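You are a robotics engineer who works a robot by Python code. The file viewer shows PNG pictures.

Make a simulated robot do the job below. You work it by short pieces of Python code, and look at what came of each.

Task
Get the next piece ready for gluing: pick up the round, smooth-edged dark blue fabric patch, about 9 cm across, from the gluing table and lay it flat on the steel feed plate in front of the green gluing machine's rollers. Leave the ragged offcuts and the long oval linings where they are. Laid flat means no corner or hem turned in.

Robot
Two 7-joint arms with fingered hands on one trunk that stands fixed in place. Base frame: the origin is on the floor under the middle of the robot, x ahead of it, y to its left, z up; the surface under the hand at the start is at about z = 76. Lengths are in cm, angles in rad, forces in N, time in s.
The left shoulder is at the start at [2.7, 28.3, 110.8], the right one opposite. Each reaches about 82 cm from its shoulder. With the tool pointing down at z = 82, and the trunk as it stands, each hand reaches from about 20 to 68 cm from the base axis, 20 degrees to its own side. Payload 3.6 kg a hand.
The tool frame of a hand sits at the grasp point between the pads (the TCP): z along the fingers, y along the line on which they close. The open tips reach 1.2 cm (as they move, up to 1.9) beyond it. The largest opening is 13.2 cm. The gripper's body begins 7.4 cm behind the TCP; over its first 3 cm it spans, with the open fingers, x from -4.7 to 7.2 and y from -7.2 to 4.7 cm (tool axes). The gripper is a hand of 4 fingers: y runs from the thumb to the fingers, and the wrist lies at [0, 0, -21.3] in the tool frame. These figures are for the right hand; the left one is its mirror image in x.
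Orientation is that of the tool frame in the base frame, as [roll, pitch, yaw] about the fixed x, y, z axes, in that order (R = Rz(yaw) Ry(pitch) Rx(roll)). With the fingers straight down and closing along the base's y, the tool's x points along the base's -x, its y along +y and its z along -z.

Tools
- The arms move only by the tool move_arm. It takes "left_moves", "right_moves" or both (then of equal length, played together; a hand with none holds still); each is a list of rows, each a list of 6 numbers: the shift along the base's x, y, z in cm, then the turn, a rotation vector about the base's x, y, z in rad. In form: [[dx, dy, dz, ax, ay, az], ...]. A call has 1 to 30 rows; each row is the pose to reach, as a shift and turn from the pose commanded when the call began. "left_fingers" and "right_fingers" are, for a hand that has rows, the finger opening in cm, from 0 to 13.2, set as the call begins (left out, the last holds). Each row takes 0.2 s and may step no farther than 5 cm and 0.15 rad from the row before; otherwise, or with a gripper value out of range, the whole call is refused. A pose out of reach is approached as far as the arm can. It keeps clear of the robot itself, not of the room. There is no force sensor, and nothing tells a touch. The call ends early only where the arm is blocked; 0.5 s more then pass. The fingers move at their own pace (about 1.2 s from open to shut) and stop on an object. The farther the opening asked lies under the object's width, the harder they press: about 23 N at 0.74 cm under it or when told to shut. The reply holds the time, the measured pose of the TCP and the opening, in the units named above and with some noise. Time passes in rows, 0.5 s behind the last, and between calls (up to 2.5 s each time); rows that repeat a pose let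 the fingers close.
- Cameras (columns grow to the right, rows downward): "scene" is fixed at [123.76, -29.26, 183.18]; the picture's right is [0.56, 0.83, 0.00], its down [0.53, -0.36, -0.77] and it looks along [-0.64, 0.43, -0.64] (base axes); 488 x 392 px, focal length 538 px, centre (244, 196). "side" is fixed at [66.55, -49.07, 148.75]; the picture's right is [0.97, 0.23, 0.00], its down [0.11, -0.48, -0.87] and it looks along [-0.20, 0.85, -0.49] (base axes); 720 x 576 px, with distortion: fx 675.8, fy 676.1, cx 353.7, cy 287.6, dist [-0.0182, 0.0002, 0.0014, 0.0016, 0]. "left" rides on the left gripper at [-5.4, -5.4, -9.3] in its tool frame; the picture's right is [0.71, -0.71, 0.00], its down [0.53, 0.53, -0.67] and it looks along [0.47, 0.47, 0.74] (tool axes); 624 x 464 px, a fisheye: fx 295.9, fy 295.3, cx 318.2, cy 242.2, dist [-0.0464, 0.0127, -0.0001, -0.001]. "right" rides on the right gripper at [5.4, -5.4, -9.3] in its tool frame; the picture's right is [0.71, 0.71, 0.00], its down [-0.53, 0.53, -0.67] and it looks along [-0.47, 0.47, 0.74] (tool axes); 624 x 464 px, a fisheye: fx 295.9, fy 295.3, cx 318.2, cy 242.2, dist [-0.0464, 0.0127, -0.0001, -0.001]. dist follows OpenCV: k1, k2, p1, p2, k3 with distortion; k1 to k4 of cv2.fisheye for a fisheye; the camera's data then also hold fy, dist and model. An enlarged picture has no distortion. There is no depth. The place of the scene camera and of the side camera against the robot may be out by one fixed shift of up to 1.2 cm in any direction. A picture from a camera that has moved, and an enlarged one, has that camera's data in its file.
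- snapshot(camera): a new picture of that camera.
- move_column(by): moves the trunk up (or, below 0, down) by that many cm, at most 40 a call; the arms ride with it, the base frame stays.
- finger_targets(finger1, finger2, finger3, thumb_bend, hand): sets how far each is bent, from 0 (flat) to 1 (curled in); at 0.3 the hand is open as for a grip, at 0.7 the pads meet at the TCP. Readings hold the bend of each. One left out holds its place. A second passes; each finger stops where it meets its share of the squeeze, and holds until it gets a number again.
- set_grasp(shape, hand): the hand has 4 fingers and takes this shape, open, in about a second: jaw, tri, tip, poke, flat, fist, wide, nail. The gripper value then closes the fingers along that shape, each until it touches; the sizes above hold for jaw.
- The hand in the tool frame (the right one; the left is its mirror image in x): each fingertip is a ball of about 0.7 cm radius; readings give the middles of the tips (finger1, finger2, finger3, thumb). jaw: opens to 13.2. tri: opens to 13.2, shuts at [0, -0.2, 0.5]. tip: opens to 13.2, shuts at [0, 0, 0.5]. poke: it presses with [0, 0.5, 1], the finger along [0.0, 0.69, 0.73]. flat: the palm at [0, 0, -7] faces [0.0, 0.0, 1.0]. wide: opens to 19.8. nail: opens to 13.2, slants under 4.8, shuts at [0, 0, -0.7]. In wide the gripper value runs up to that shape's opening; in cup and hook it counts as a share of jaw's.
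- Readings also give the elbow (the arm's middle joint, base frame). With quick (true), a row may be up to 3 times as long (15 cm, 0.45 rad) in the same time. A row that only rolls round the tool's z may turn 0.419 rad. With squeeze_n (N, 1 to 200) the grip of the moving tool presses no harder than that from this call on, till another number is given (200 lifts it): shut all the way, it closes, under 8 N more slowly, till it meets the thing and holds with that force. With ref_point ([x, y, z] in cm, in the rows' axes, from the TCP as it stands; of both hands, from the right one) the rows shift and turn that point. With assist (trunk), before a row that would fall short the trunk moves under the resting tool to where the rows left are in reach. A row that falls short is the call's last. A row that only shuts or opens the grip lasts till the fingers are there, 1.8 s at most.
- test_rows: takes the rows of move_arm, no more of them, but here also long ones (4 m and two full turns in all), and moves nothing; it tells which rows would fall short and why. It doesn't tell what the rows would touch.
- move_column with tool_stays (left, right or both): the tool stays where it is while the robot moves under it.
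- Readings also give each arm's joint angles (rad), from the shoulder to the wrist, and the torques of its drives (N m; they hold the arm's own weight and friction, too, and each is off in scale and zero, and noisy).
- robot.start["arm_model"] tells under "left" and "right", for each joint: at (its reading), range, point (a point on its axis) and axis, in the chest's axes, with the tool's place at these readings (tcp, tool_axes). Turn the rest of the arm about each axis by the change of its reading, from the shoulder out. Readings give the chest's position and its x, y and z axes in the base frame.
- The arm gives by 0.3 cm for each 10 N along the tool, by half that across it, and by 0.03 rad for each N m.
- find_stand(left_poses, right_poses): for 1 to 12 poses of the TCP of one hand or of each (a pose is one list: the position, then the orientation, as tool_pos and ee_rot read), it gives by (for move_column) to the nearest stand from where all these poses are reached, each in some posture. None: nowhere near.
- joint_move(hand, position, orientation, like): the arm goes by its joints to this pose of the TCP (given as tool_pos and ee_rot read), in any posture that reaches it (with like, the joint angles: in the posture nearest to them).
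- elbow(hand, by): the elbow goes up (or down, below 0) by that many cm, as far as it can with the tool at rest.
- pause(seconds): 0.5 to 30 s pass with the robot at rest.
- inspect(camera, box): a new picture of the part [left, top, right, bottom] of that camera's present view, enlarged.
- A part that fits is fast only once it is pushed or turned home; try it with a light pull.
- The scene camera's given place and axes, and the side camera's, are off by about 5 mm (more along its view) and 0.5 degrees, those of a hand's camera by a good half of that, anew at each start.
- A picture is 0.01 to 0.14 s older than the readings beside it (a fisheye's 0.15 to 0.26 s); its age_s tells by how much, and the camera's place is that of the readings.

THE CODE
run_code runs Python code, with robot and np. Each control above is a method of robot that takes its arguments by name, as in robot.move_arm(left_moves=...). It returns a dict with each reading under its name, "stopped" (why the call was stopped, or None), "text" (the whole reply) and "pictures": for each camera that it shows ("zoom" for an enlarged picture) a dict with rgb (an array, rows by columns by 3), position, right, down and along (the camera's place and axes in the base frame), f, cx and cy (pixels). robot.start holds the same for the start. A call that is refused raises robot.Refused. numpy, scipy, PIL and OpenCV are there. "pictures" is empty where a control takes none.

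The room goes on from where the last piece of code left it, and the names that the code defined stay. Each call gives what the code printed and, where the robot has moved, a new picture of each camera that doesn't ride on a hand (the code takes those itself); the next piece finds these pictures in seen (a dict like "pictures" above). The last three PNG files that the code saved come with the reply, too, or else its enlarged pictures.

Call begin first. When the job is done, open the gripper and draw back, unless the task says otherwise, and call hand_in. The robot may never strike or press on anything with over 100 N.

Request:
begin()

```text
The code runs in /workdir/runs/start0.
t: 0.0
left_tool_pos: [33.09, 35.11, 129.1]
left_ee_rot: [3.141, 0.0, -3.141]
left_opening: 13.2
left_shape: jaw
left_bend: [0.3, 0.3, 0.3, 0.3]
left_fingertips: [[-7.33, -0.05, 0.51], [-0.07, 7.34, 0.56], [7.23, 0.03, 0.46], [0.06, -7.29, 0.41]]
left_joint angles: [-0.138, 2.56, 0.702, 1.346, -0.604, 1.97, -1.154]
left_joint torques: [7.08, 4.68, 4.12, -4.89, 0.02, -0.08, 0.0]
left_elbow: [9.15, 43.6, 137.05]
right_tool_pos: [47.01, -5.31, 123.57]
right_ee_rot: [3.141, -0.001, 3.141]
right_opening: 13.18
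right_shape: jaw
right_bend: [0.3, 0.3, 0.3, 0.3]
right_fingertips: [[7.18, 0.03, 0.46], [0.08, 7.2, 0.43], [-7.27, 0.03, 0.51], [0.07, -7.27, 0.47]]
right_joint angles: [2.194, 0.496, -1.25, 0.862, -1.134, 2.011, 2.539]
right_joint torques: [14.72, 5.37, 4.29, -2.53, 0.12, 0.06, 0.04]
right_elbow: [30.16, -24.52, 131.49]
trunk travel left (down, up): [-38.4, 29.2]
chest position: [1.03, 0.02, 110.69]
chest axes: [[0.999, -0.0002, -0.0458], [0.0002, 1.0, 0.0], [0.0458, 0.0, 0.999]]
at 0 s; pictures: scene, side
```

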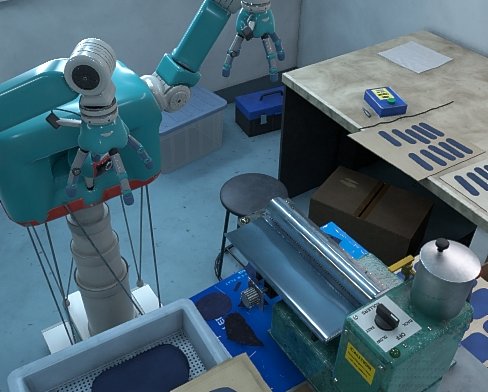

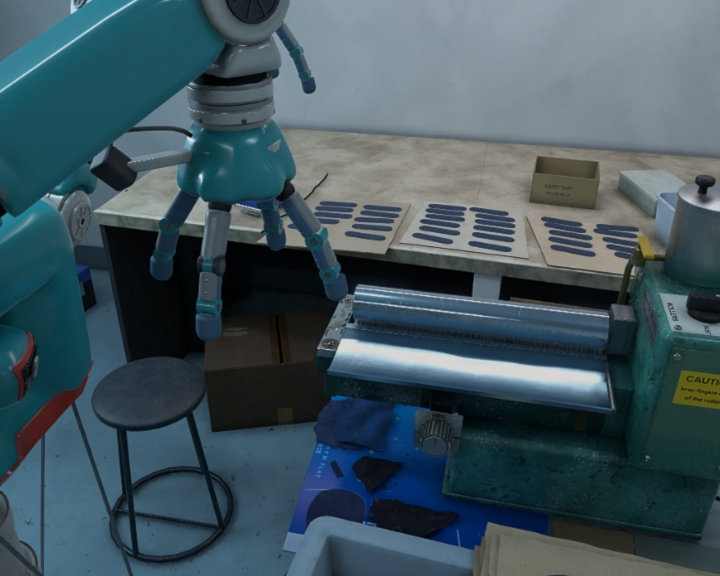

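```python
from PIL import Image
import json
print({k:(v if k not in ('pictures','text') else None) for k,v in robot.start.items()})
def save(p,name):
    Image.fromarray(np.asarray(p['rgb']).astype(np.uint8)).save(name)
r=robot.snapshot(camera='right'); pr=r['pictures']['right']; save(pr,'r.png')
print({k:v for k,v in pr.items() if k!='rgb'})
r=robot.inspect(camera='side',box=[270,380,480,560]); z1=r['pictures']['zoom']; save(z1,'z1.png')
r=robot.inspect(camera='scene',box=[170,230,310,370]); z2=r['pictures']['zoom']; save(z2,'z2.png')
print({k:v for k,v in z2.items() if k!='rgb'})
```

```text
{'stopped': None, 'text': None, 't': 0.0, 'left_tool_pos': [33.09, 35.11, 129.1], 'left_ee_rot': [3.141, 0.0, -3.141], 'left_opening': 13.2, 'left_shape': 'jaw', 'left_bend': [0.3, 0.3, 0.3, 0.3], 'left_fingertips': [[-7.33, -0.05, 0.51], [-0.07, 7.34, 0.56], [7.23, 0.03, 0.46], [0.06, -7.29, 0.41]], 'left_joint angles': [-0.138, 2.56, 0.702, 1.346, -0.604, 1.97, -1.154], 'left_joint torques': [7.08, 4.68, 4.12, -4.89, 0.02, -0.08, 0.0], 'left_elbow': [9.15, 43.6, 137.05], 'right_tool_pos': [47.01, -5.31, 123.57], 'right_ee_rot': [3.141, -0.001, 3.141], 'right_opening': 13.18, 'right_shape': 'jaw', 'right_bend': [0.3, 0.3, 0.3, 0.3], 'right_fingertips': [[7.18, 0.03, 0.46], [0.08, 7.2, 0.43], [-7.27, 0.03, 0.51], [0.07, -7.27, 0.47]], 'right_joint angles': [2.194, 0.496, -1.25, 0.862, -1.134, 2.011, 2.539], 'right_joint torques': [14.72, 5.37, 4.29, -2.53, 0.12, 0.06, 0.04], 'right_elbow': [30.16, -24.52, 131.49], 'trunk travel left (down, up)': [-38.4, 29.2], 'chest position': [1.03, 0.02, 110.69], 'chest axes': [[0.999, -0.0002, -0.0458], [0.0002, 1.0, 0.0], [0.0458, 0.0, 0.999]], 'pictures': None, 'arm_model': {'left': {'at': [-0.13823, 2.56092, 0.70197, 1.34635, -0.60441, 1.97117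, -1.15436], 'range': [[-1.15192, 2.96706], [-0.40143, 2.56563], [-2.56563, 2.56563], [0.03491, 2.51327], [-2.86234, 2.86234], [-2.00713, 2.00713], [-3.00197, 3.00197]], 'point': [[1.91, 21.45, 0.15], [1.63, 28.25, 0.17], [2.45, 33.4, 7.94], [6.75, 43.94, 26.8], [14.05, 42.41, 32.95], [30.18, 35.12, 41.33], [30.43, 35.12, 35.84]], 'axis': [[0.0002, -0.9553, -0.2956], [0.9906, 0.0407, -0.1309], [-0.0871, -0.5504, -0.8303], [0.5587, 0.6631, -0.4981], [-0.8235, 0.3722, -0.4283], [0.4037, 0.9147, 0.0185], [-0.0461, 0.0001, 0.9989]], 'slides': [False, False, False, False, False, False, False], 'tcp': [31.16, 35.12, 20.07], 'tool_axes': [[-0.9989, -0.0004, -0.0461], [-0.0004, 1.0, -0.0001], [0.0461, -0.0001, -0.9989]]}, 'right': {'at': [2.19353, 0.49567, -1.24931, 0.86167, -1.13446, 2.01097, 2.5398], 'range': [[-1.15192, 2.96706], [-0.40143, 2.56563], [-2.56563, 2.56563], [0.03491, 2.51327], [-2.86234, 2.86234], [-2.00713, 2.00713], [-3.00197, 3.00197]], 'point': [[1.91, -21.46, 0.15], [3.54, -27.33, 3.19], [10.99, -27.48, 8.85], [28.28, -24.94, 22.26], [34.65, -20.0, 27.6], [44.29, -5.39, 36.4], [44.54, -5.39, 30.9]], 'axis': [[-0.0002, -0.9554, 0.2955], [0.5838, -0.24, -0.7756], [0.7964, -0.0167, 0.6046], [-0.6038, -0.079, 0.7932], [0.4923, 0.7456, 0.4491], [-0.8234, 0.5663, -0.0376], [0.0456, 0.0001, -0.999]], 'slides': [False, False, False, False, False, False, False], 'tcp': [45.26, -5.39, 15.13], 'tool_axes': [[-0.999, 0.0002, -0.0456], [0.0002, 1.0, 0.0001], [0.0456, 0.0001, -0.999]]}}}
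{'position': array([ 41.46, -10.8 , 132.69]), 'right': array([-7.074e-01,  7.068e-01, -1.000e-04]), 'down': array([0.5268, 0.5273, 0.6667]), 'along': array([ 0.4712,  0.4716, -0.7454]), 'f': 295.9, 'cx': 318.2, 'cy': 242.2, 'fy': 295.3, 'dist': array([-0.0464,  0.0127, -0.0001, -0.001 ]), 'model': 'fisheye', 'age_s': 0.21}
{'position': array([123.76, -29.26, 183.18]), 'right': array([0.5574, 0.8303, 0.    ]), 'down': array([ 0.5304, -0.3561, -0.7693]), 'along': array([-0.6387,  0.4288, -0.6389]), 'f': 1507.8, 'cx': 255.2, 'cy': -95.2, 'age_s': 0.062}
at 0 s; pictures: r.png, z1.png, z2.png
```

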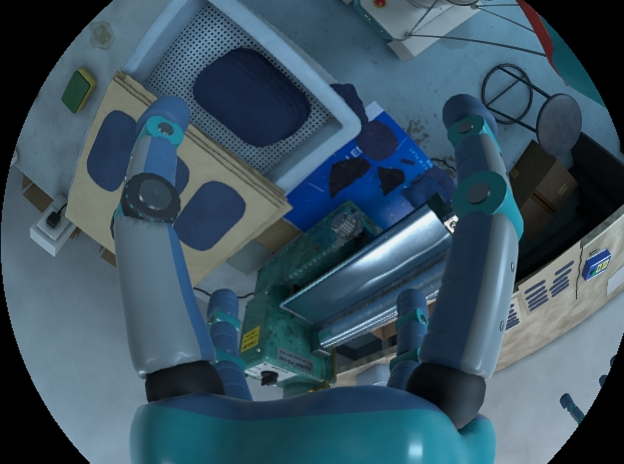

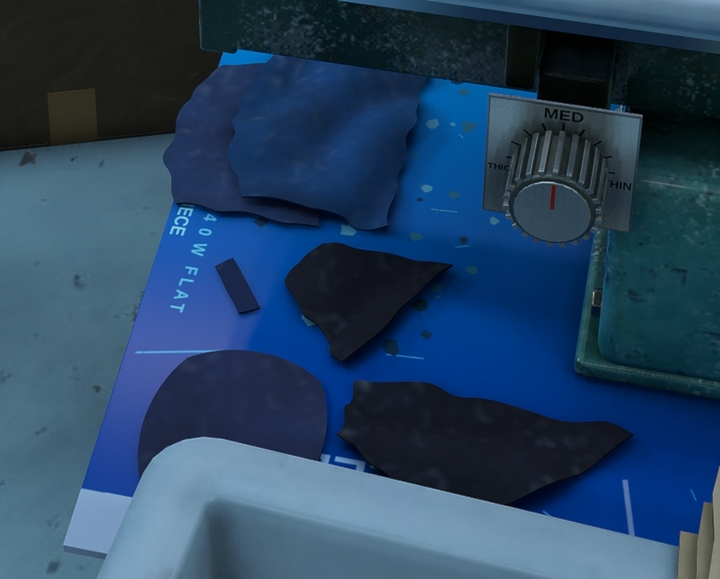

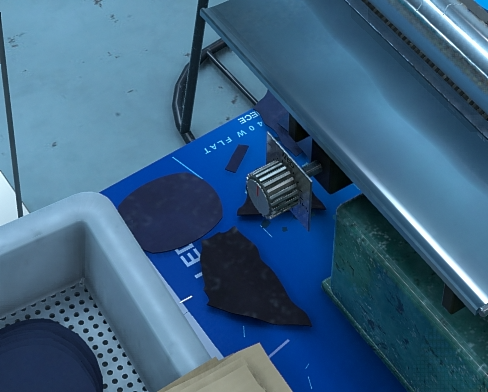

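```python
import cv2
def ray(p,u,v):
    if p.get('model')=='fisheye':
        K=np.array([[p['f'],0,p['cx']],[0,p.get('fy',p['f']),p['cy']],[0,0,1.]])
        x,y=cv2.fisheye.undistortPoints(np.array([[[u,v]]],float),K,np.array(p['dist'],float))[0,0]
    elif 'dist' in p and p['dist'] is not None:
        K=np.array([[p['f'],0,p['cx']],[0,p.get('fy',p['f']),p['cy']],[0,0,1.]])
        x,y=cv2.undistortPoints(np.array([[[u,v]]],float),K,np.array(p['dist'],float))[0,0]
    else:
        x=(u-p['cx'])/p['f'];y=(v-p['cy'])/p.get('fy',p['f'])
    d=np.array(p['along'])+x*np.array(p['right'])+y*np.array(p['down'])
    return np.array(p['position'],float),d/np.linalg.norm(d)
def onz(p,u,v,z):
    o,d=ray(p,u,v); return o+d*(z-o[2])/d[2]
def tri(*obs):
    A=np.zeros((3,3));b=np.zeros(3);rs=[]
    for p,u,v in obs:
        o,d=ray(p,u,v);M=np.eye(3)-np.outer(d,d);A+=M;b+=M@o;rs.append((o,M))
    X=np.linalg.solve(A,b)
    return X.round(2),[round(float(np.linalg.norm(M@(X-o))),2) for o,M in rs]
def proj(p,X):
    X=np.atleast_2d(np.array(X,float))-np.array(p['position'])
    c=np.stack([X@np.array(p['right']),X@np.array(p['down']),X@np.array(p['along'])],1)
    K=np.array([[p['f'],0,p['cx']],[0,p.get('fy',p['f']),p['cy']],[0,0,1.]])
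    if p.get('model')=='fisheye':
        return cv2.fisheye.projectPoints(c[None],np.zeros(3),np.zeros(3),K,np.array(p['dist'],float))[0][0]
    d=np.array(p['dist'],float) if p.get('dist') is not None else np.zeros(5)
    return cv2.projectPoints(c,np.zeros(3),np.zeros(3),K,d)[0][:,0]
print(tri((z1,237,285),(z2,237,158)))
print(tri((z1,632,435),(z2,311,324)))
print(tri((z1,137,352),(z2,173,157)))
for uv in [(118,210),(170,175),(222,210),(170,251),(170,212)]: print(onz(z2,*uv,76))
for uv in [(138,440),(230,350),(327,410)]: print(onz(z1,*uv,76))
r=robot.inspect(camera='right',box=[290,70,470,250]); z3=r['pictures']['zoom']; save(z3,'z3.png')
r=robot.inspect(camera='side',box=[300,260,660,480]); z4=r['pictures']['zoom']; save(z4,'z4.png')
r=robot.inspect(camera='scene',box=[210,180,410,360]); z5=r['pictures']['zoom']; save(z5,'z5.png')
```

```text
(array([47.93, 19.68, 78.64]), [0.1, 0.1])
(array([65.91, 15.09, 78.63]), [0.17, 0.17])
(array([44.71, 14.88, 78.69]), [0.04, 0.04])
[45.25034664  8.66471806 76.        ]
[44.39907291 14.62830326 76.        ]
[50.4361061  16.38939707 76.        ]
[51.68597425 10.18263315 76.        ]
[48.03536551 12.40983528 76.        ]
[45.32043845 12.60827133 76.        ]
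[47.84748652 18.44076983 76.        ]
[52.80734006 16.0577901  76.        ]
at 0 s; pictures: z3.png, z4.png, z5.png
```

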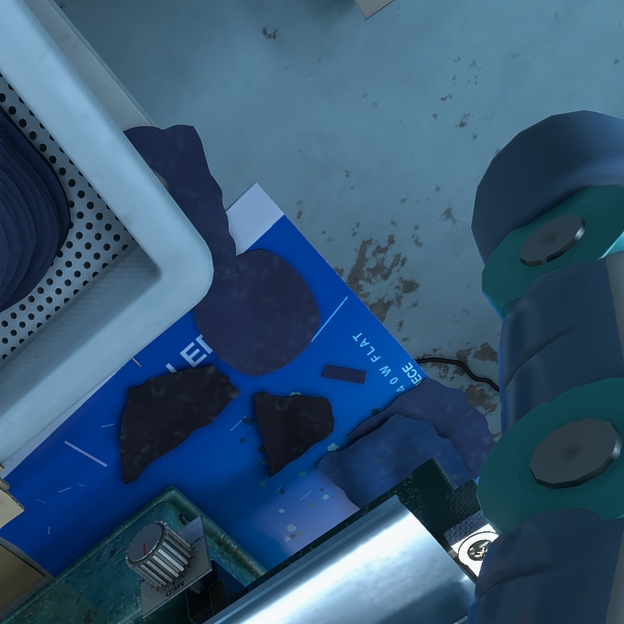

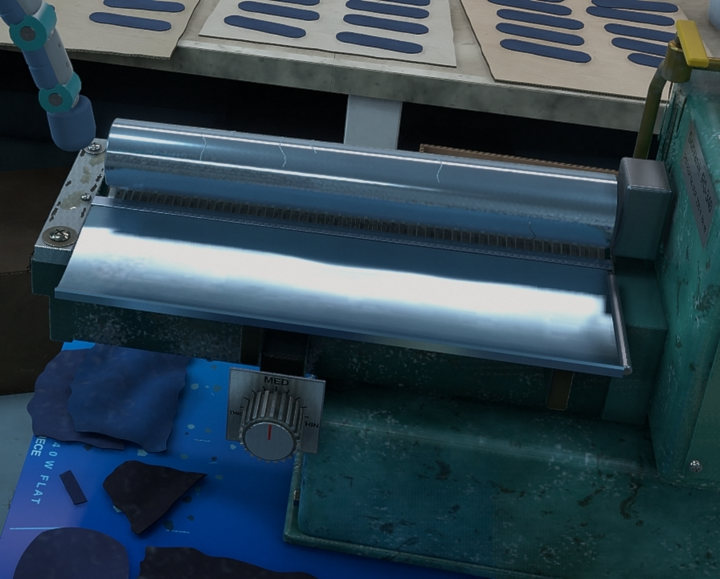

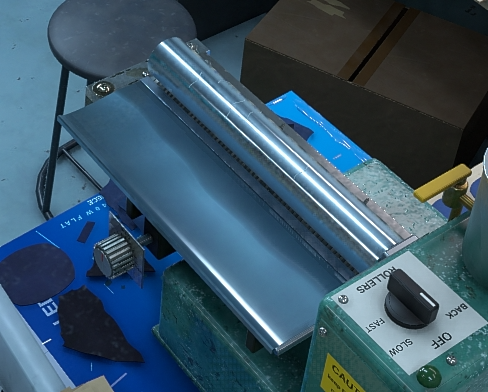

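```python
print('plate FL',tri((z4,55,292),(z5,58,118)))
print('plate FR',tri((z4,627,372),(z5,277,352)))
print('plate BL',tri((z4,93,198),(z5,141,79)))
print('small',tri((z1,237,285),(z2,237,158),(z3,344,374)))
print('tip',tri((z1,632,435),(z2,311,324),(z3,124,483)))
print('line',tri((z1,137,352),(z2,173,157),(z3,347,297)))
print('sheet corner',tri((z1,64,546),(z3,257,183)))
print('knob',tri((z1,552,210),(z2,258,197),(z3,146,545)))
r=robot.snapshot(camera='left'); pl=r['pictures']['left']; save(pl,'l.png')
print({k:v for k,v in pl.items() if k!='rgb'})
r=robot.inspect(camera='scene',box=[0,250,260,392]); z6=r['pictures']['zoom']; save(z6,'z6.png')
```

```text
plate FL (array([47.81, 16.42, 98.33]), [0.04, 0.04])
plate FR (array([82.06, 17.14, 97.62]), [0.19, 0.19])
plate BL (array([47.68, 27.12, 98.48]), [0.06, 0.06])
small (array([47.11, 20.8 , 77.5 ]), [0.45, 0.61, 0.64])
tip (array([65.38, 16.18, 77.44]), [0.45, 0.69, 0.65])
line (array([43.78, 16.03, 77.43]), [0.5, 0.62, 0.66])
sheet corner (array([43.68,  7.02, 75.43]), [0.17, 0.17])
knob (array([61.55, 13.5 , 91.62]), [0.42, 0.72, 0.74])
{'position': array([ 38.59,  29.78, 138.43]), 'right': array([-7.066e-01, -7.076e-01,  2.000e-04]), 'down': array([-0.5261,  0.5256,  0.6685]), 'along': array([-0.4733,  0.4722, -0.7437]), 'f': 295.9, 'cx': 318.2, 'cy': 242.2, 'fy': 295.3, 'dist': array([-0.0464,  0.0127, -0.0001, -0.001 ]), 'model': 'fisheye', 'age_s': 0.167}
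at 0 s; pictures: l.png, z6.png
```

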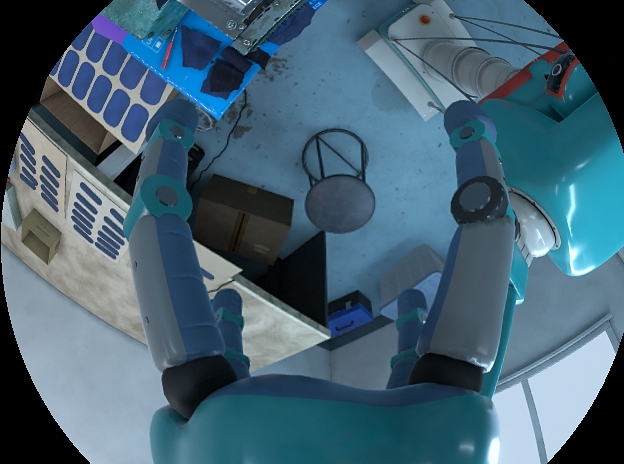

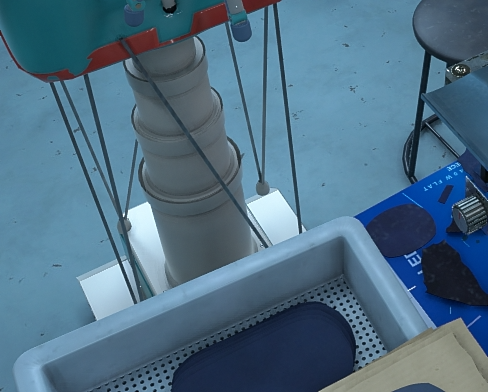

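```python
from scipy.spatial.transform import Rotation as Rot
def show(r):
    for k in ['t','stopped','right_tool_pos','right_ee_rot','right_opening','right_shape','right_bend','right_fingertips','right_joint angles','right_joint torques','right_elbow','chest position']:
        print(k,r.get(k))
def lin(d,rv=(0,0,0),step=3.0,rstep=0.1,n=None,hold=0):
    d=np.array(d,float);rv=np.array(rv,float)
    if n is None: n=int(max(1,np.ceil(np.linalg.norm(d)/step),np.ceil(np.linalg.norm(rv)/rstep)))
    rows=[list(map(float,np.r_[d*(i+1)/n,rv*(i+1)/n])) for i in range(n)]
    return rows+[rows[-1]]*hold
r=robot.inspect(camera='left',box=[120,0,340,130]); save(r['pictures']['zoom'],'zl.png')
r=robot.move_arm(right_moves=lin([-2,14,-11],hold=1)); show(r)
r=robot.snapshot(camera='right'); pA=r['pictures']['right']; save(pA,'r.png')
c=proj(pA,[49,12,76.5])[0];print(c)
r=robot.inspect(camera='right',box=[int(c[0]-90),max(0,int(c[1]-90)),int(c[0]+90),max(0,int(c[1]-90))+180]); zA=r['pictures']['zoom']; save(zA,'zA.png')
```

```text
t 2.5
stopped None
right_tool_pos [45.21, 7.1, 113.67]
right_ee_rot [3.141, -0.001, 3.141]
right_opening 13.18
right_shape jaw
right_bend [0.3, 0.3, 0.3, 0.3]
right_fingertips [[7.18, 0.03, 0.46], [0.08, 7.2, 0.43], [-7.27, 0.03, 0.51], [0.07, -7.27, 0.47]]
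right_joint angles [2.206, 0.22, -1.45, 0.826, -0.998, 1.74, 2.665]
right_joint torques [14.48, 8.18, 4.11, -3.08, 0.19, 0.1, -0.04]
right_elbow [30.28, -16.62, 128.71]
chest position [1.03, 0.01, 110.69]
[322.25650064 112.30222025]
at 2 s; pictures: scene, side, zl.png, r.png, zA.png
```

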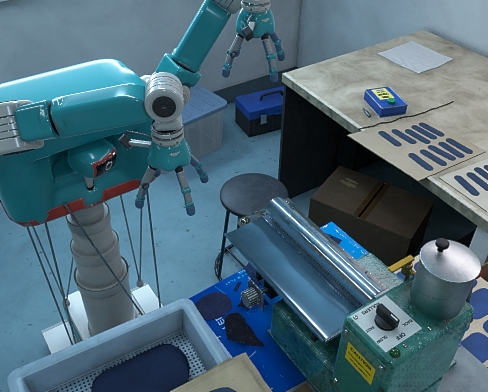

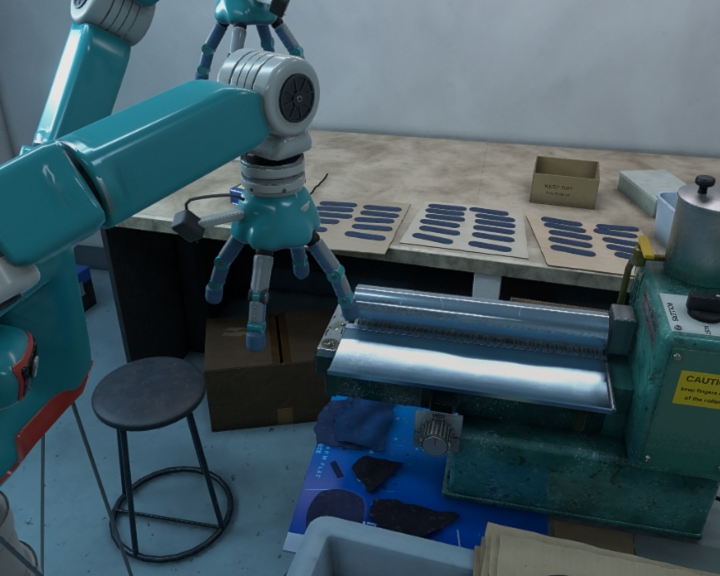

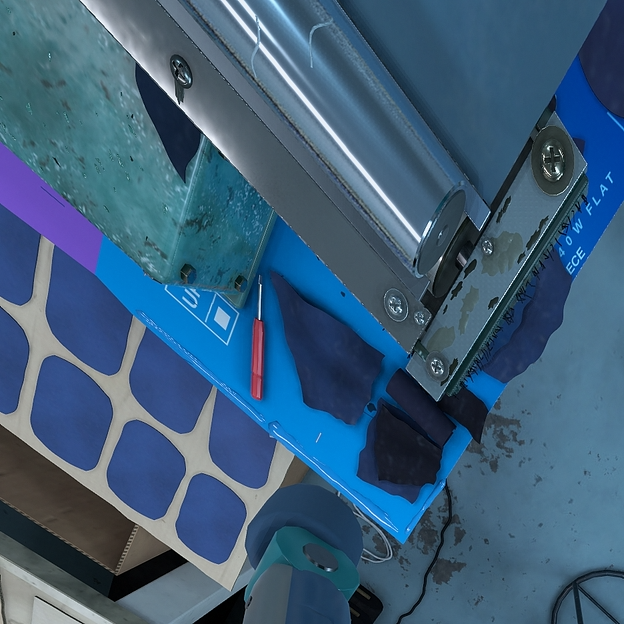

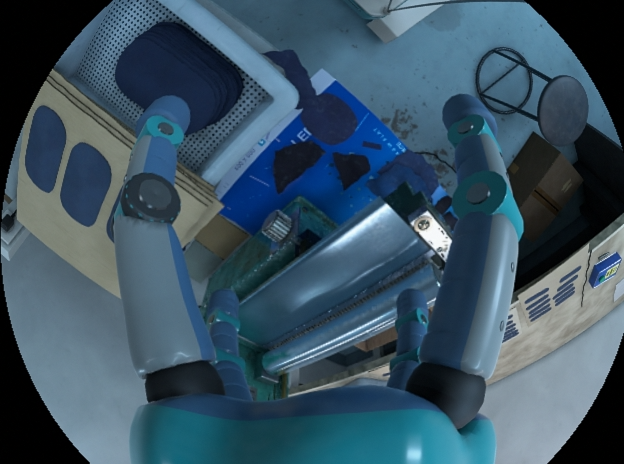

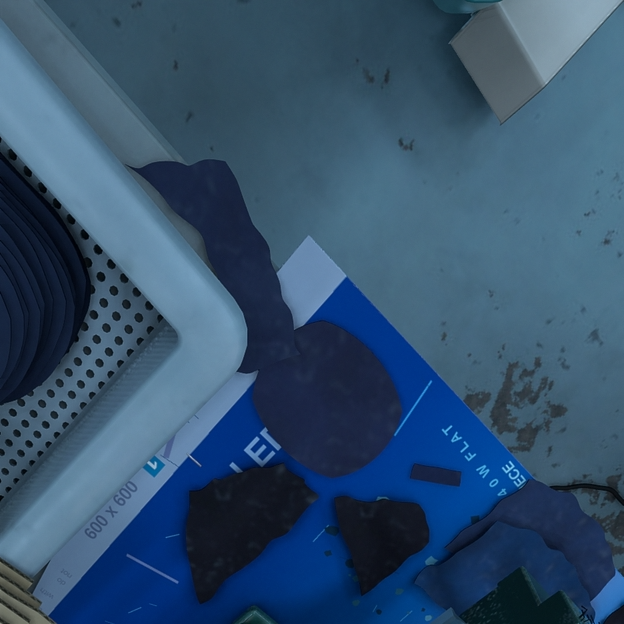

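```python
r=robot.pause(seconds=0.5); print(r['text'])
r=robot.inspect(camera='right',box=[280,70,380,170]); zA2=r['pictures']['zoom']; 
def enh(p,name,g=2.0):
    a=np.asarray(p['rgb']).astype(float)/255
    a=np.clip(a*g,0,1)**0.8
    Image.fromarray((a*255).astype(np.uint8)).save(name)
enh(zA2,'zA2.png')
print('small',tri((z3,344,374),(zA,436,475)))
print('tip',tri((z3,124,483),(zA,200,603)))
print('line',tri((z3,347,297),(zA,431,381)))
print('corner',tri((z3,257,183),(zA,309,235)))
print('corner2',tri((z3,285,214),(zA,347,277)))
print('tip2',tri((z3,271,476),(zA,363,594)))
print('bin inner corner',tri((z3,161,272),(zA,177,337)))
print('offcut',tri((z3,193,126),(zA,222,160)))
print(robot.test_rows(right_moves=lin([0,3,-2]))['text'])
```

```text
t: 3.0
left_tool_pos: [33.09, 35.12, 129.05]
left_ee_rot: [3.141, -0.002, -3.141]
left_opening: 13.2
left_shape: jaw
left_bend: [0.3, 0.3, 0.3, 0.3]
left_fingertips: [[-7.33, -0.05, 0.51], [-0.07, 7.34, 0.56], [7.23, 0.03, 0.46], [0.06, -7.29, 0.41]]
left_joint angles: [-0.138, 2.56, 0.702, 1.347, -0.604, 1.97, -1.154]
left_joint torques: [7.19, 4.56, 4.13, -4.74, -0.01, -0.05, 0.01]
left_elbow: [9.09, 44.04, 136.98]
right_tool_pos: [45.22, 7.1, 113.69]
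right_ee_rot: [3.141, -0.001, 3.141]
right_opening: 13.18
right_shape: jaw
right_bend: [0.3, 0.3, 0.3, 0.3]
right_fingertips: [[7.18, 0.03, 0.46], [0.08, 7.2, 0.43], [-7.27, 0.03, 0.51], [0.07, -7.27, 0.47]]
right_joint angles: [2.206, 0.22, -1.45, 0.826, -0.998, 1.74, 2.663]
right_joint torques: [13.89, 7.38, 4.37, -2.93, 0.11, -0.02, -0.09]
right_elbow: [30.28, -16.62, 128.71]
trunk travel left (down, up): [-38.4, 29.2]
chest position: [1.03, 0.02, 110.69]
chest axes: [[0.999, -0.0002, -0.0458], [0.0002, 1.0, -0.0001], [0.0458, 0.0001, 0.999]]
small (array([47.  , 22.2 , 76.25]), [0.14, 0.14])
tip (array([65.42, 17.12, 77.08]), [0.18, 0.18])
line (array([43.58, 17.32, 76.13]), [0.13, 0.13])
corner (array([43.63,  6.63, 76.44]), [0.12, 0.12])
corner2 (array([43.48,  9.57, 76.2 ]), [0.15, 0.15])
tip2 (array([56.12, 24.96, 77.54]), [0.15, 0.15])
bin inner corner (array([50.51,  4.21, 83.9 ]), [0.17, 0.17])
offcut (array([44.51,  1.18, 76.51]), [0.14, 0.14])
right hand would fall short: row 1, 2 (row 1: the arm would meet the robot's body; short by 1.8 cm and 0.0 rad; the last pose is in reach with the trunk moved by 15.0 cm; with assist the robot looks for a place from which the rows are in reach)
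right fingertips at the last pose, as now bent (base frame): [[37.9, 10.2, 111.2], [45.1, 17.4, 111.2], [52.3, 10.2, 111.2], [45.1, 2.9, 111.2]]
at 3 s; pictures: scene, side, zA2.png
```

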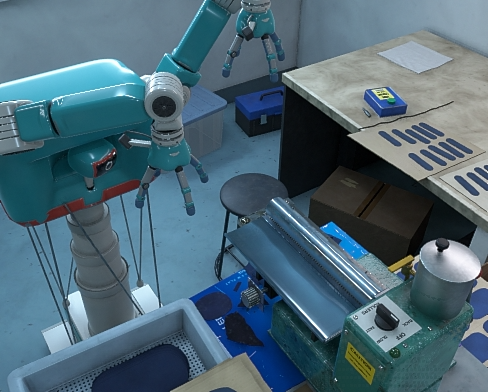

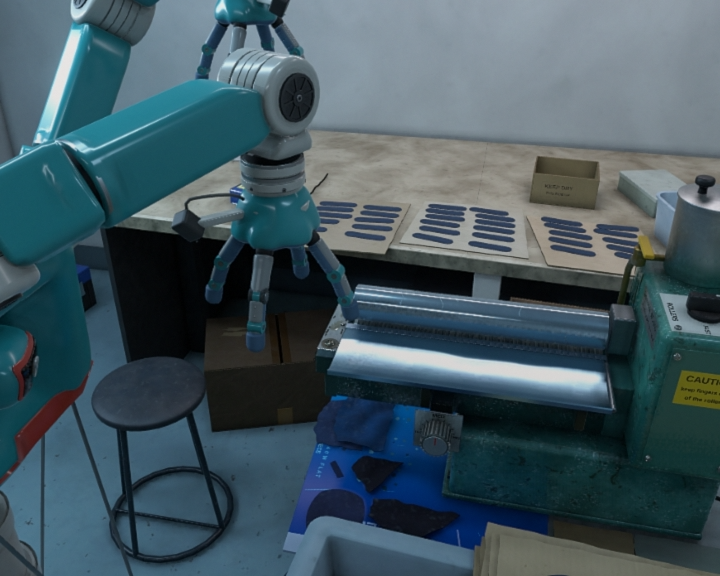

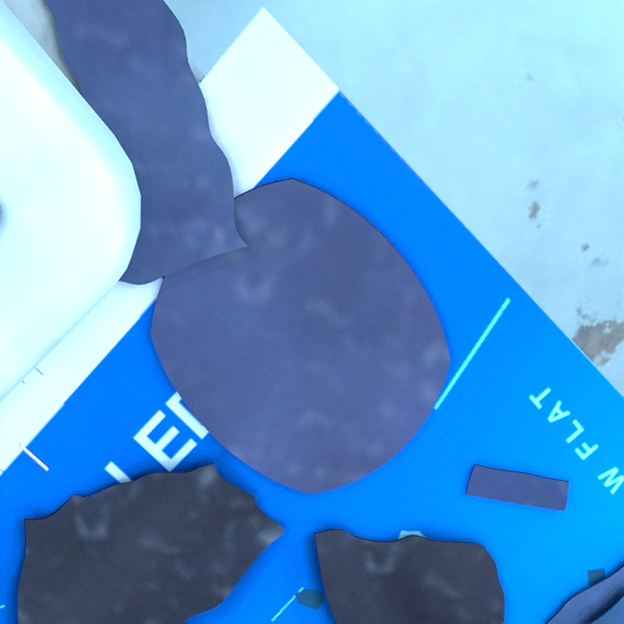

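```python
outl=[(293,180),(360,212),(420,275),(451,360),(430,425),(380,470),(312,494),(240,465),(180,400),(151,330),(163,279),(235,198)]
P0=np.array([onz(zA2,u,v,76.3) for u,v in outl]);print(P0.round(1),P0.mean(0))
print('offcut corner',onz(zA2,247,245,76.5),onz(zA2,120,280,76.5))
print('dark1',onz(zA2,284,527,76.5),onz(zA2,214,464,76.5),'dark2',onz(zA2,316,533,76.5))
r=robot.set_grasp(shape='tip',hand='right'); print(r['right_bend'],r['right_fingertips'],r['right_opening'])
for o in [8,6,5,4,3,2,1,0]:
    r=robot.move_arm(right_moves=[[0,0,0,0,0,0]]*3,right_fingers=o); print(o,r['right_opening'],r['right_bend'],r['right_fingertips'],r['right_tool_pos'])
r=robot.snapshot(camera='right'); save(r['pictures']['right'],'r.png')
```

```text
[[46.1 10.3 76.3]
 [45.3 12.3 76.3]
 [45.2 14.9 76.3]
 [46.1 17.4 76.3]
 [47.9 18.5 76.3]
 [50.  18.5 76.3]
 [52.2 17.5 76.3]
 [53.2 15.1 76.3]
 [53.1 12.3 76.3]
 [52.1 10.2 76.3]
 [50.8  9.4 76.3]
 [47.7  9.4 76.3]] [49.15397127 13.81329754 76.3       ]
offcut corner [48.28521609 10.508419   76.5       ] [51.6917579   8.47860661 76.5       ]
dark1 [53.60344147 17.62132779 76.5       ] [53.72901949 14.43103138 76.5       ] dark2 [52.98167226 18.54487028 76.5       ]
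[0.09, 0.3, 0.09, 0.29] [[9.2, 0.04, -0.54], [0.08, 7.2, 0.43], [-9.2, 0.0, -0.66], [0.07, -7.27, 0.47]] 13.19
8 7.96 [0.05, 0.46, 0.05, 0.46] [[9.74, 0.0, -0.98], [0.01, 4.65, 0.51], [-9.66, -0.04, -0.96], [0.06, -4.7, 0.54]] [45.22, 7.1, 113.68]
6 6.02 [0.06, 0.52, 0.06, 0.52] [[9.56, 0.04, -0.86], [0.06, 3.56, 0.53], [-9.62, -0.07, -0.94], [-0.01, -3.61, 0.5]] [45.22, 7.1, 113.68]
5 4.98 [0.04, 0.55, 0.04, 0.55] [[9.73, -0.05, -0.98], [-0.02, 3.22, 0.49], [-9.74, 0.0, -1.0], [0.0, -3.22, 0.5]] [45.22, 7.1, 113.68]
4 3.82 [0.06, 0.58, 0.06, 0.58] [[9.47, -0.03, -0.79], [0.02, 2.53, 0.64], [-9.47, 0.11, -0.81], [0.05, -2.65, 0.51]] [45.22, 7.11, 113.68]
3 2.86 [0.09, 0.61, 0.09, 0.62] [[9.19, -0.02, -0.56], [-0.03, 2.08, 0.52], [-9.22, 0.01, -0.51], [0.02, -2.22, 0.59]] [45.22, 7.11, 113.68]
2 1.99 [0.08, 0.65, 0.08, 0.64] [[9.39, -0.02, -0.59], [0.03, 1.58, 0.56], [-9.25, -0.04, -0.6], [0.03, -1.64, 0.56]] [45.22, 7.11, 113.68]
1 1.01 [0.07, 0.67, 0.07, 0.67] [[9.53, -0.03, -0.87], [0.06, 1.1, 0.43], [-9.49, 0.0, -0.92], [0.01, -1.04, 0.5]] [45.22, 7.11, 113.68]
0 0.0 [0.15, 0.71, 0.15, 0.7] [[8.68, 0.02, -0.22], [-0.03, 0.38, 0.43], [-8.66, 0.0, -0.32], [-0.01, -0.29, 0.41]] [45.22, 7.11, 113.68]
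at 15 s; pictures: scene, side, r.png
```

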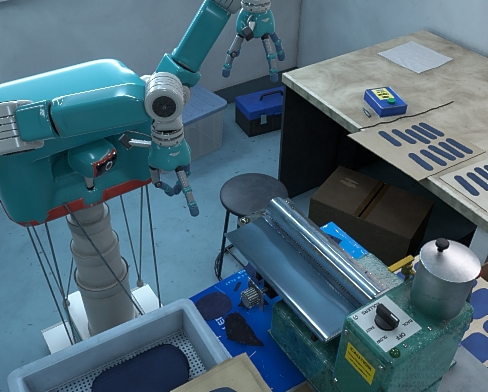

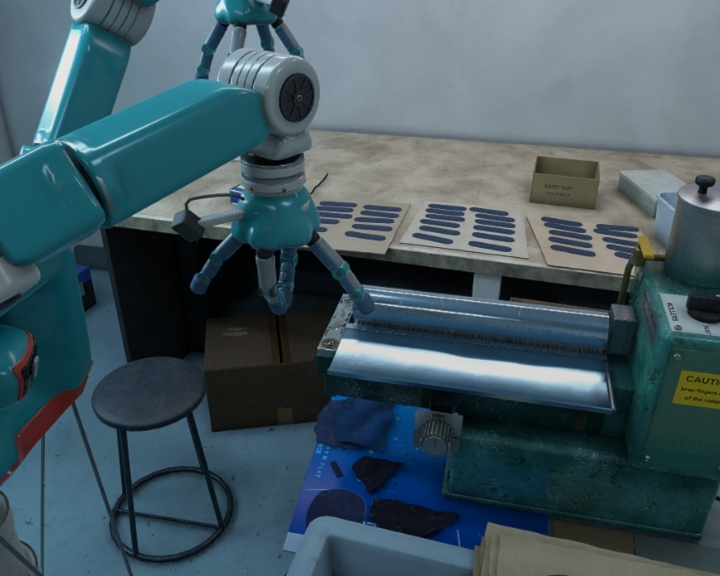

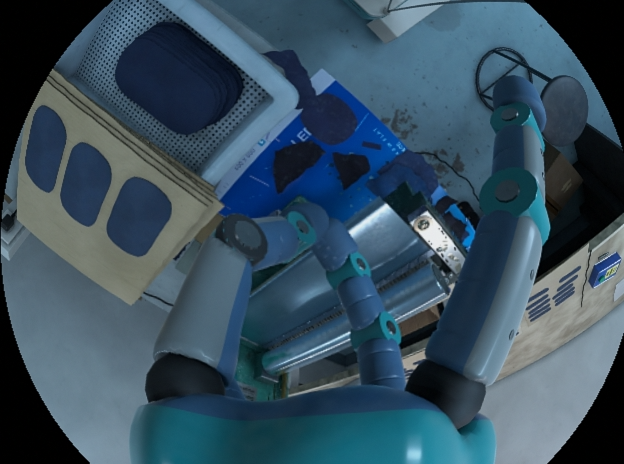

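```python
r=robot.move_arm(right_moves=[[0,0,0,0,0,0]]*3,right_fingers=5)
for b in [0.0,0.5,0.7,0.85,1.0]:
    r=robot.finger_targets(finger1=b,finger3=b,hand='right'); print(b,r['right_opening'],r['right_bend'],r['right_fingertips'])
r=robot.inspect(camera='side',box=[160,130,400,350]); save(r['pictures']['zoom'],'h1.png')
r=robot.snapshot(camera='right'); save(r['pictures']['right'],'h2.png')
r=robot.set_grasp(shape='wide',hand='right'); print(r['right_bend'],r['right_fingertips'],r['right_opening'])
r=robot.inspect(camera='right',box=[220,160,480,400]); zP1=r['pictures']['zoom']; save(zP1,'zP1.png')
```

```text
0.0 8.89 [0.0, 0.55, 0.0, 0.55] [[9.82, 0.02, -1.14], [-0.07, 3.09, 0.49], [-9.91, -0.05, -1.24], [0.04, -3.24, 0.42]]
0.5 5.75 [0.34, 0.55, 0.29, 0.55] [[6.45, -0.02, 0.73], [-0.07, 3.09, 0.49], [-7.23, 0.08, 0.71], [0.04, -3.24, 0.42]]
0.7 2.35 [0.59, 0.55, 0.52, 0.54] [[2.16, 0.04, 0.91], [-0.07, 3.09, 0.49], [-3.25, 0.0, 1.27], [0.04, -3.24, 0.42]]
0.85 1.73 [0.75, 0.55, 0.69, 0.54] [[-0.1, 0.07, -0.14], [-0.07, 3.09, 0.49], [-0.79, 0.03, 0.58], [0.04, -3.24, 0.42]]
1.0 2.38 [0.85, 0.55, 0.7, 0.55] [[-1.07, 0.0, -1.46], [-0.07, 3.09, 0.49], [-0.66, 0.04, 0.37], [0.04, -3.24, 0.42]]
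[0.0, 0.0, 0.0, 0.05] [[10.35, 0.01, -1.51], [-0.02, 10.34, -1.68], [-9.98, -0.02, -1.36], [0.09, -10.37, -1.76]] 19.39
at 23 s; pictures: scene, side, h1.png, h2.png, zP1.png
```

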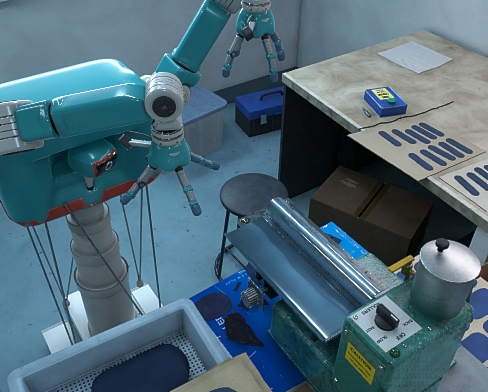

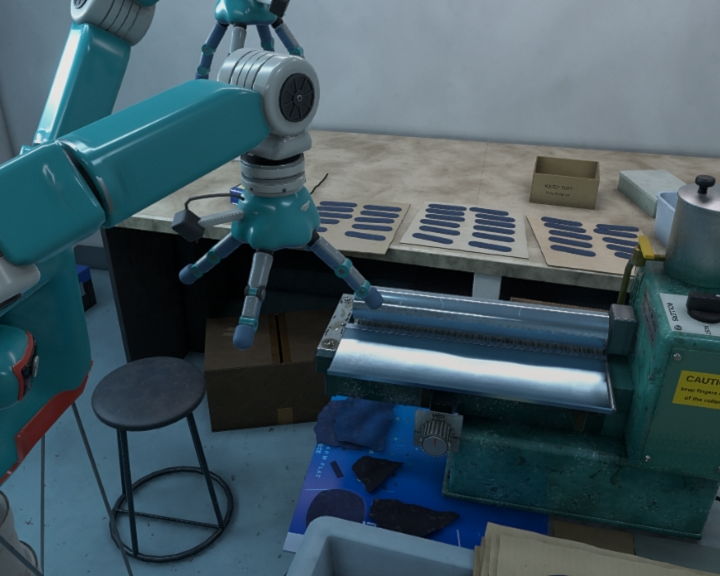

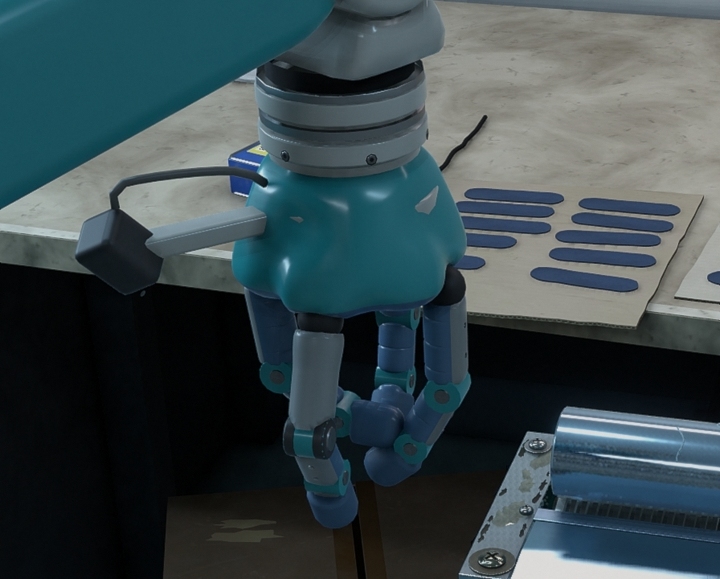

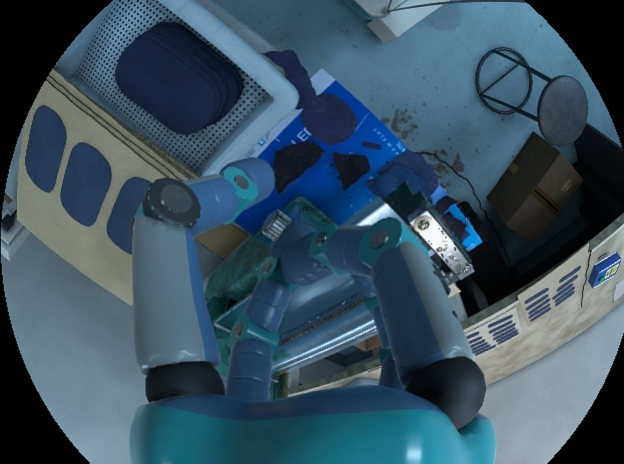

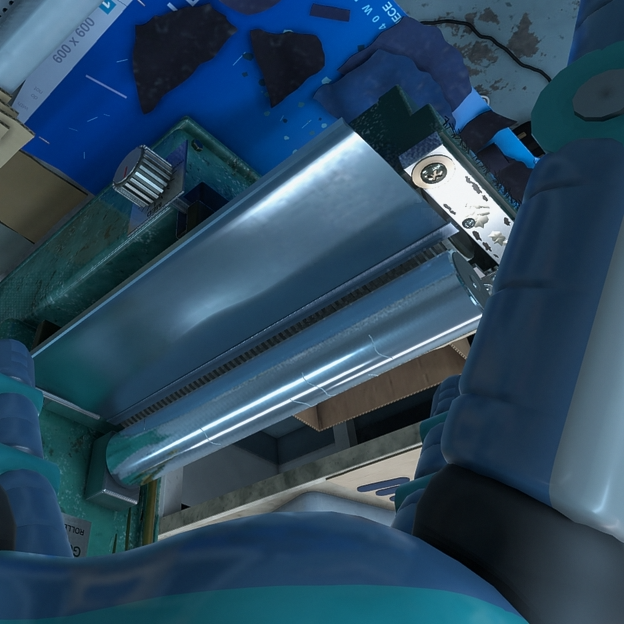

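```python
r=robot.move_arm(right_moves=lin([5,-17,0],hold=1)); show(r)
r=robot.snapshot(camera='right'); pB=r['pictures']['right']; save(pB,'r.png')
def zoomat(cam,p,X,half,name=None):
    c=proj(p,X)[0]
    W,H={'left':(624,464),'right':(624,464),'side':(720,576),'scene':(488,392)}[cam]
    l=int(np.clip(c[0]-half,0,W-2*half));t=int(np.clip(c[1]-half,0,H-2*half))
    z=robot.inspect(camera=cam,box=[l,t,l+2*half,t+2*half])['pictures']['zoom']
    if name: save(z,name)
    return z
zP2=zoomat('right',pB,[58,22,96],120,'zP2.png')
zB=zoomat('right',pB,[49,10,78],70,'zB.png')
```

```text
t 25.2
stopped None
right_tool_pos [50.04, -9.89, 113.73]
right_ee_rot [3.141, -0.001, 3.141]
right_opening 19.59
right_shape wide
right_bend [0.0, 0.0, 0.0, 0.04]
right_fingertips [[10.35, 0.05, -1.72], [-0.03, 10.4, -1.92], [-10.45, -0.02, -1.72], [-0.02, -10.47, -1.84]]
right_joint angles [2.093, 0.682, -1.508, 1.187, -1.04, 1.712, 2.519]
right_joint torques [15.53, 3.58, 5.04, -3.22, 0.03, 0.09, 0.07]
right_elbow [31.53, -31.52, 129.67]
chest position [1.05, 0.14, 110.85]
at 25 s; pictures: scene, side, r.png, zP2.png, zB.png
```

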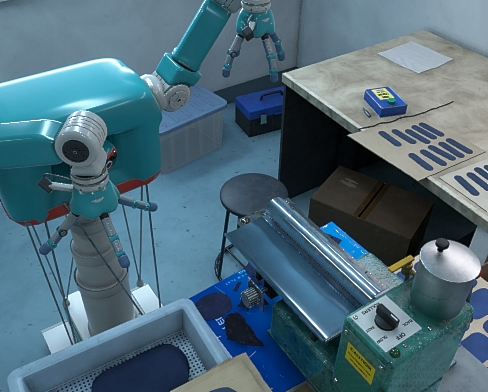

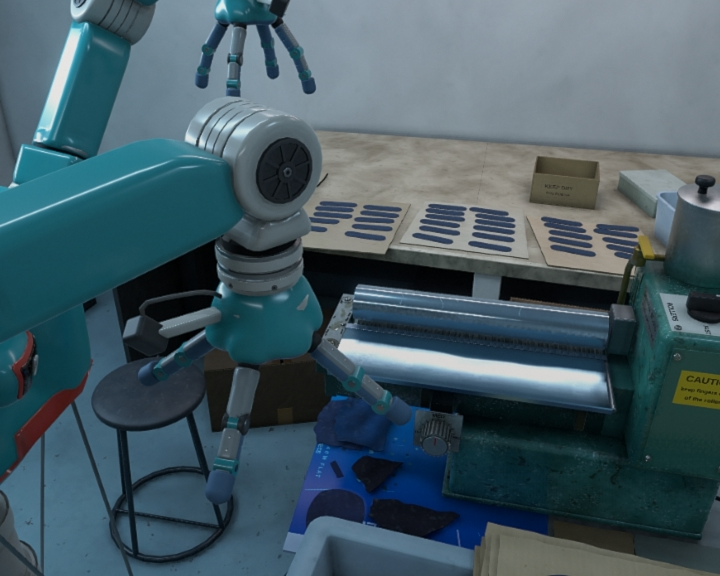

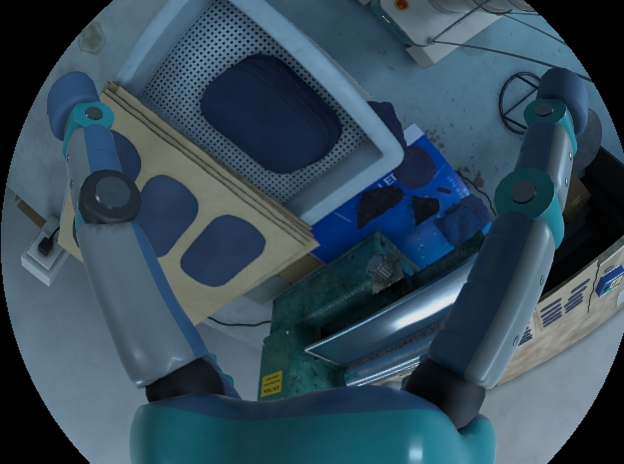

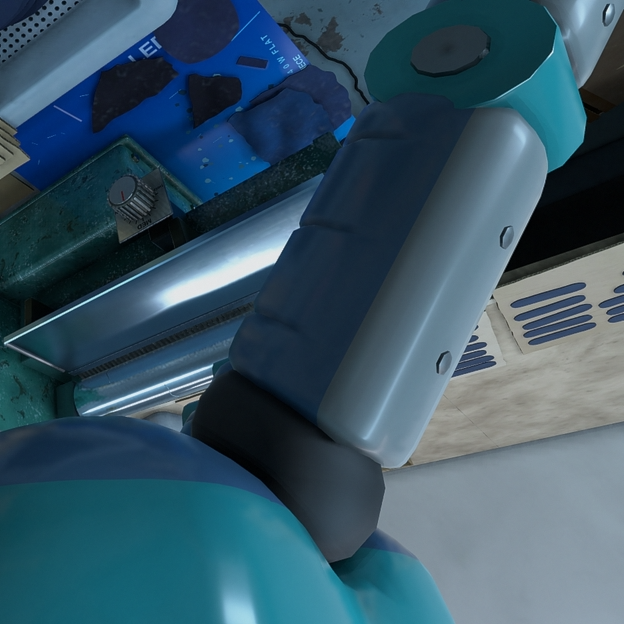

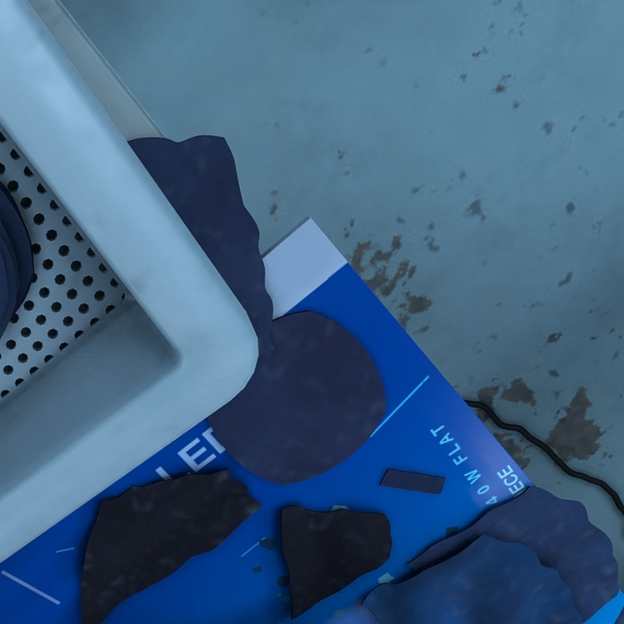

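```python
print('small',tri((z3,344,374),(zA,436,475),(zB,413,481)))
print('line',tri((z3,347,297),(zA,431,381),(zB,429,376)))
print('corner2',tri((z3,285,214),(zA,347,277),(zB,348,263)))
print('offcut corner',tri((zA2,247,245),(zB,276,348)))
print('bin inner corner',tri((z3,161,272),(zA,177,337),(zB,178,360)))
print('dark2 corner',tri((zA2,316,533),(zB,283,507)))
print('knob',tri((zP1,127,166),(zP2,123,191)))
print('plate FR',tri((zP1,32,354),(zP2,4,342)))
print('plate FL',tri((zP1,341,118),(z4,55,292),(z5,58,118)))
for z in (95,96,97): print(z,'binrim',onz(zA,245,340,84).round(1),onz(zP1,341,118,z).round(1),onz(zP1,458,232,z).round(1),onz(zP1,32,354,z).round(1))
def Rtool(yaw=np.pi,tiltx=0,tilty=0):
    R0=Rot.from_euler('xyz',[np.pi,0,yaw])
    return Rot.from_rotvec([tiltx,tilty,0])*R0
def pose(p,R): return list(map(float,p))+list(map(float,R.as_euler('xyz')))
for yaw in (np.pi,0):
    Rp=Rtool(yaw,0,-0.3);print(Rp.as_matrix()[:,2])
    print(robot.find_stand(left_poses=[pose([49,14,77.5],Rp),pose([45,12,100],Rp),pose([58,24,97.5],Rtool(yaw)),pose([58,24,108],Rtool(yaw))])['text'])
```

```text
small (array([46.95, 22.1 , 76.44]), [0.12, 0.17, 0.06])
line (array([43.53, 17.21, 76.39]), [0.09, 0.17, 0.08])
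corner2 (array([43.46,  9.54, 76.28]), [0.14, 0.17, 0.03])
offcut corner (array([48.07, 10.38, 76.95]), [0.14, 0.14])
bin inner corner (array([50.58,  4.24, 83.61]), [0.18, 0.18, 0.03])
dark2 corner (array([52.71, 18.33, 76.92]), [0.15, 0.15])
knob (array([61.49, 14.28, 91.55]), [0.1, 0.1])
plate FR (array([83.99, 21.01, 94.47]), [1.15, 1.15])
plate FL (array([47.12, 17.4 , 97.56]), [0.52, 0.42, 0.51])
95 binrim [48.4  6.7 84. ] [47.6 19.6 95. ] [47.5 32.8 95. ] [81.2 20.  95. ]
96 binrim [48.4  6.7 84. ] [47.4 18.9 96. ] [47.3 31.6 96. ] [79.7 19.4 96. ]
97 binrim [48.4  6.7 84. ] [47.1 18.3 97. ] [47.  30.5 97. ] [78.2 18.7 97. ]
[ 2.95520207e-01  1.22464680e-16 -9.55336489e-01]
by: 10.0
[ 2.95520207e-01 -1.22464680e-16 -9.55336489e-01]
by: 10.0
at 25 s; pictures: scene, side
```

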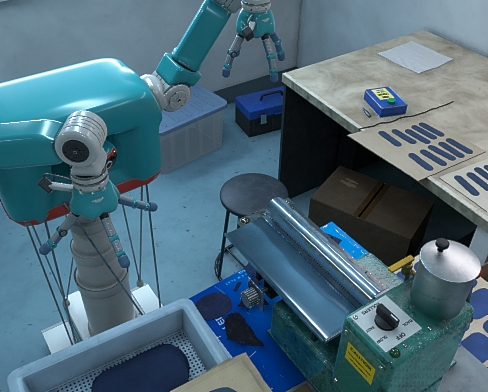

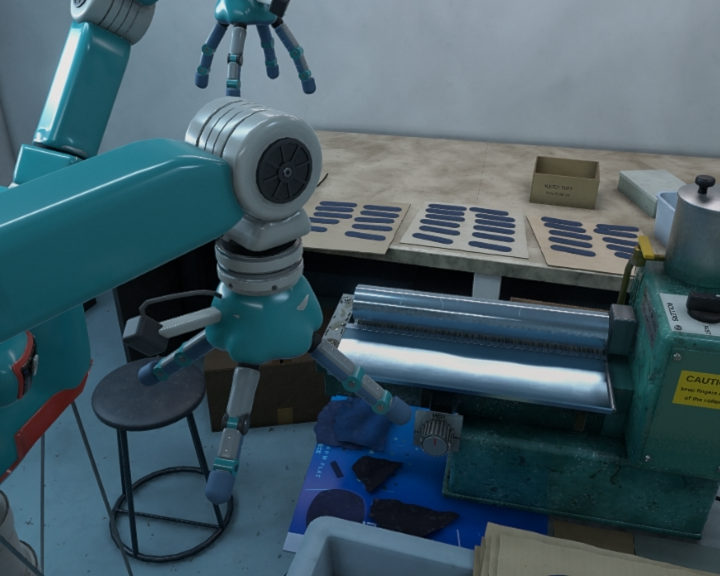

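```python
def showl(r):
    for k in ['t','stopped','left_tool_pos','left_ee_rot','left_opening','left_bend','left_fingertips','left_joint angles','left_joint torques','left_elbow','chest position']:
        print(k,r.get(k))
    if 'short' in r['text']: print([l for l in r['text'].split('\n') if 'short' in l])
r=robot.move_column(by=10); showl(r); print(r['right_tool_pos'],r['chest axes'])
r=robot.move_arm(right_moves=lin([-10,-10,0],hold=1)); print(r['right_tool_pos'])
r=robot.set_grasp(shape='tip',hand='left')
cur=np.array(r['left_tool_pos'])
print(robot.test_rows(left_moves=lin(np.array([54,22,116])-cur))['text'])
```

```text
t 26.9
stopped None
left_tool_pos [33.16, 35.09, 139.09]
left_ee_rot [3.141, -0.002, -3.141]
left_opening 13.2
left_bend [0.3, 0.3, 0.3, 0.3]
left_fingertips [[-7.33, -0.05, 0.51], [-0.07, 7.34, 0.56], [7.23, 0.03, 0.46], [0.06, -7.29, 0.41]]
left_joint angles [-0.232, 2.56, 0.766, 1.321, -0.627, 1.977, -1.15]
left_joint torques [8.24, 4.66, 4.43, -4.89, 0.09, 0.03, -0.04]
left_elbow [9.14, 43.82, 147.06]
chest position [0.45, 0.05, 120.62]
[50.13, -9.8, 123.62] [[0.9999, 0.0, -0.0139], [0.0, 1.0, 0.0], [0.0139, 0.0, 0.9999]]
[40.19, -19.75, 123.81]
left hand would fall short: row 5, 6, 7, 8, 9, 10, 11, 12 (row 5: joint 2 at its end (1 is at the shoulder); short by 1.7 cm and 0.0 rad; another posture of the arm reaches the last pose; with assist the robot looks for a place from which the rows are in reach)
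left fingertips at the last pose, as now bent (base frame): [[63.4, 22.1, 117.0], [53.9, 29.4, 115.7], [44.4, 22.1, 117.0], [53.9, 14.8, 115.7]]
at 29 s; pictures: scene, side
```

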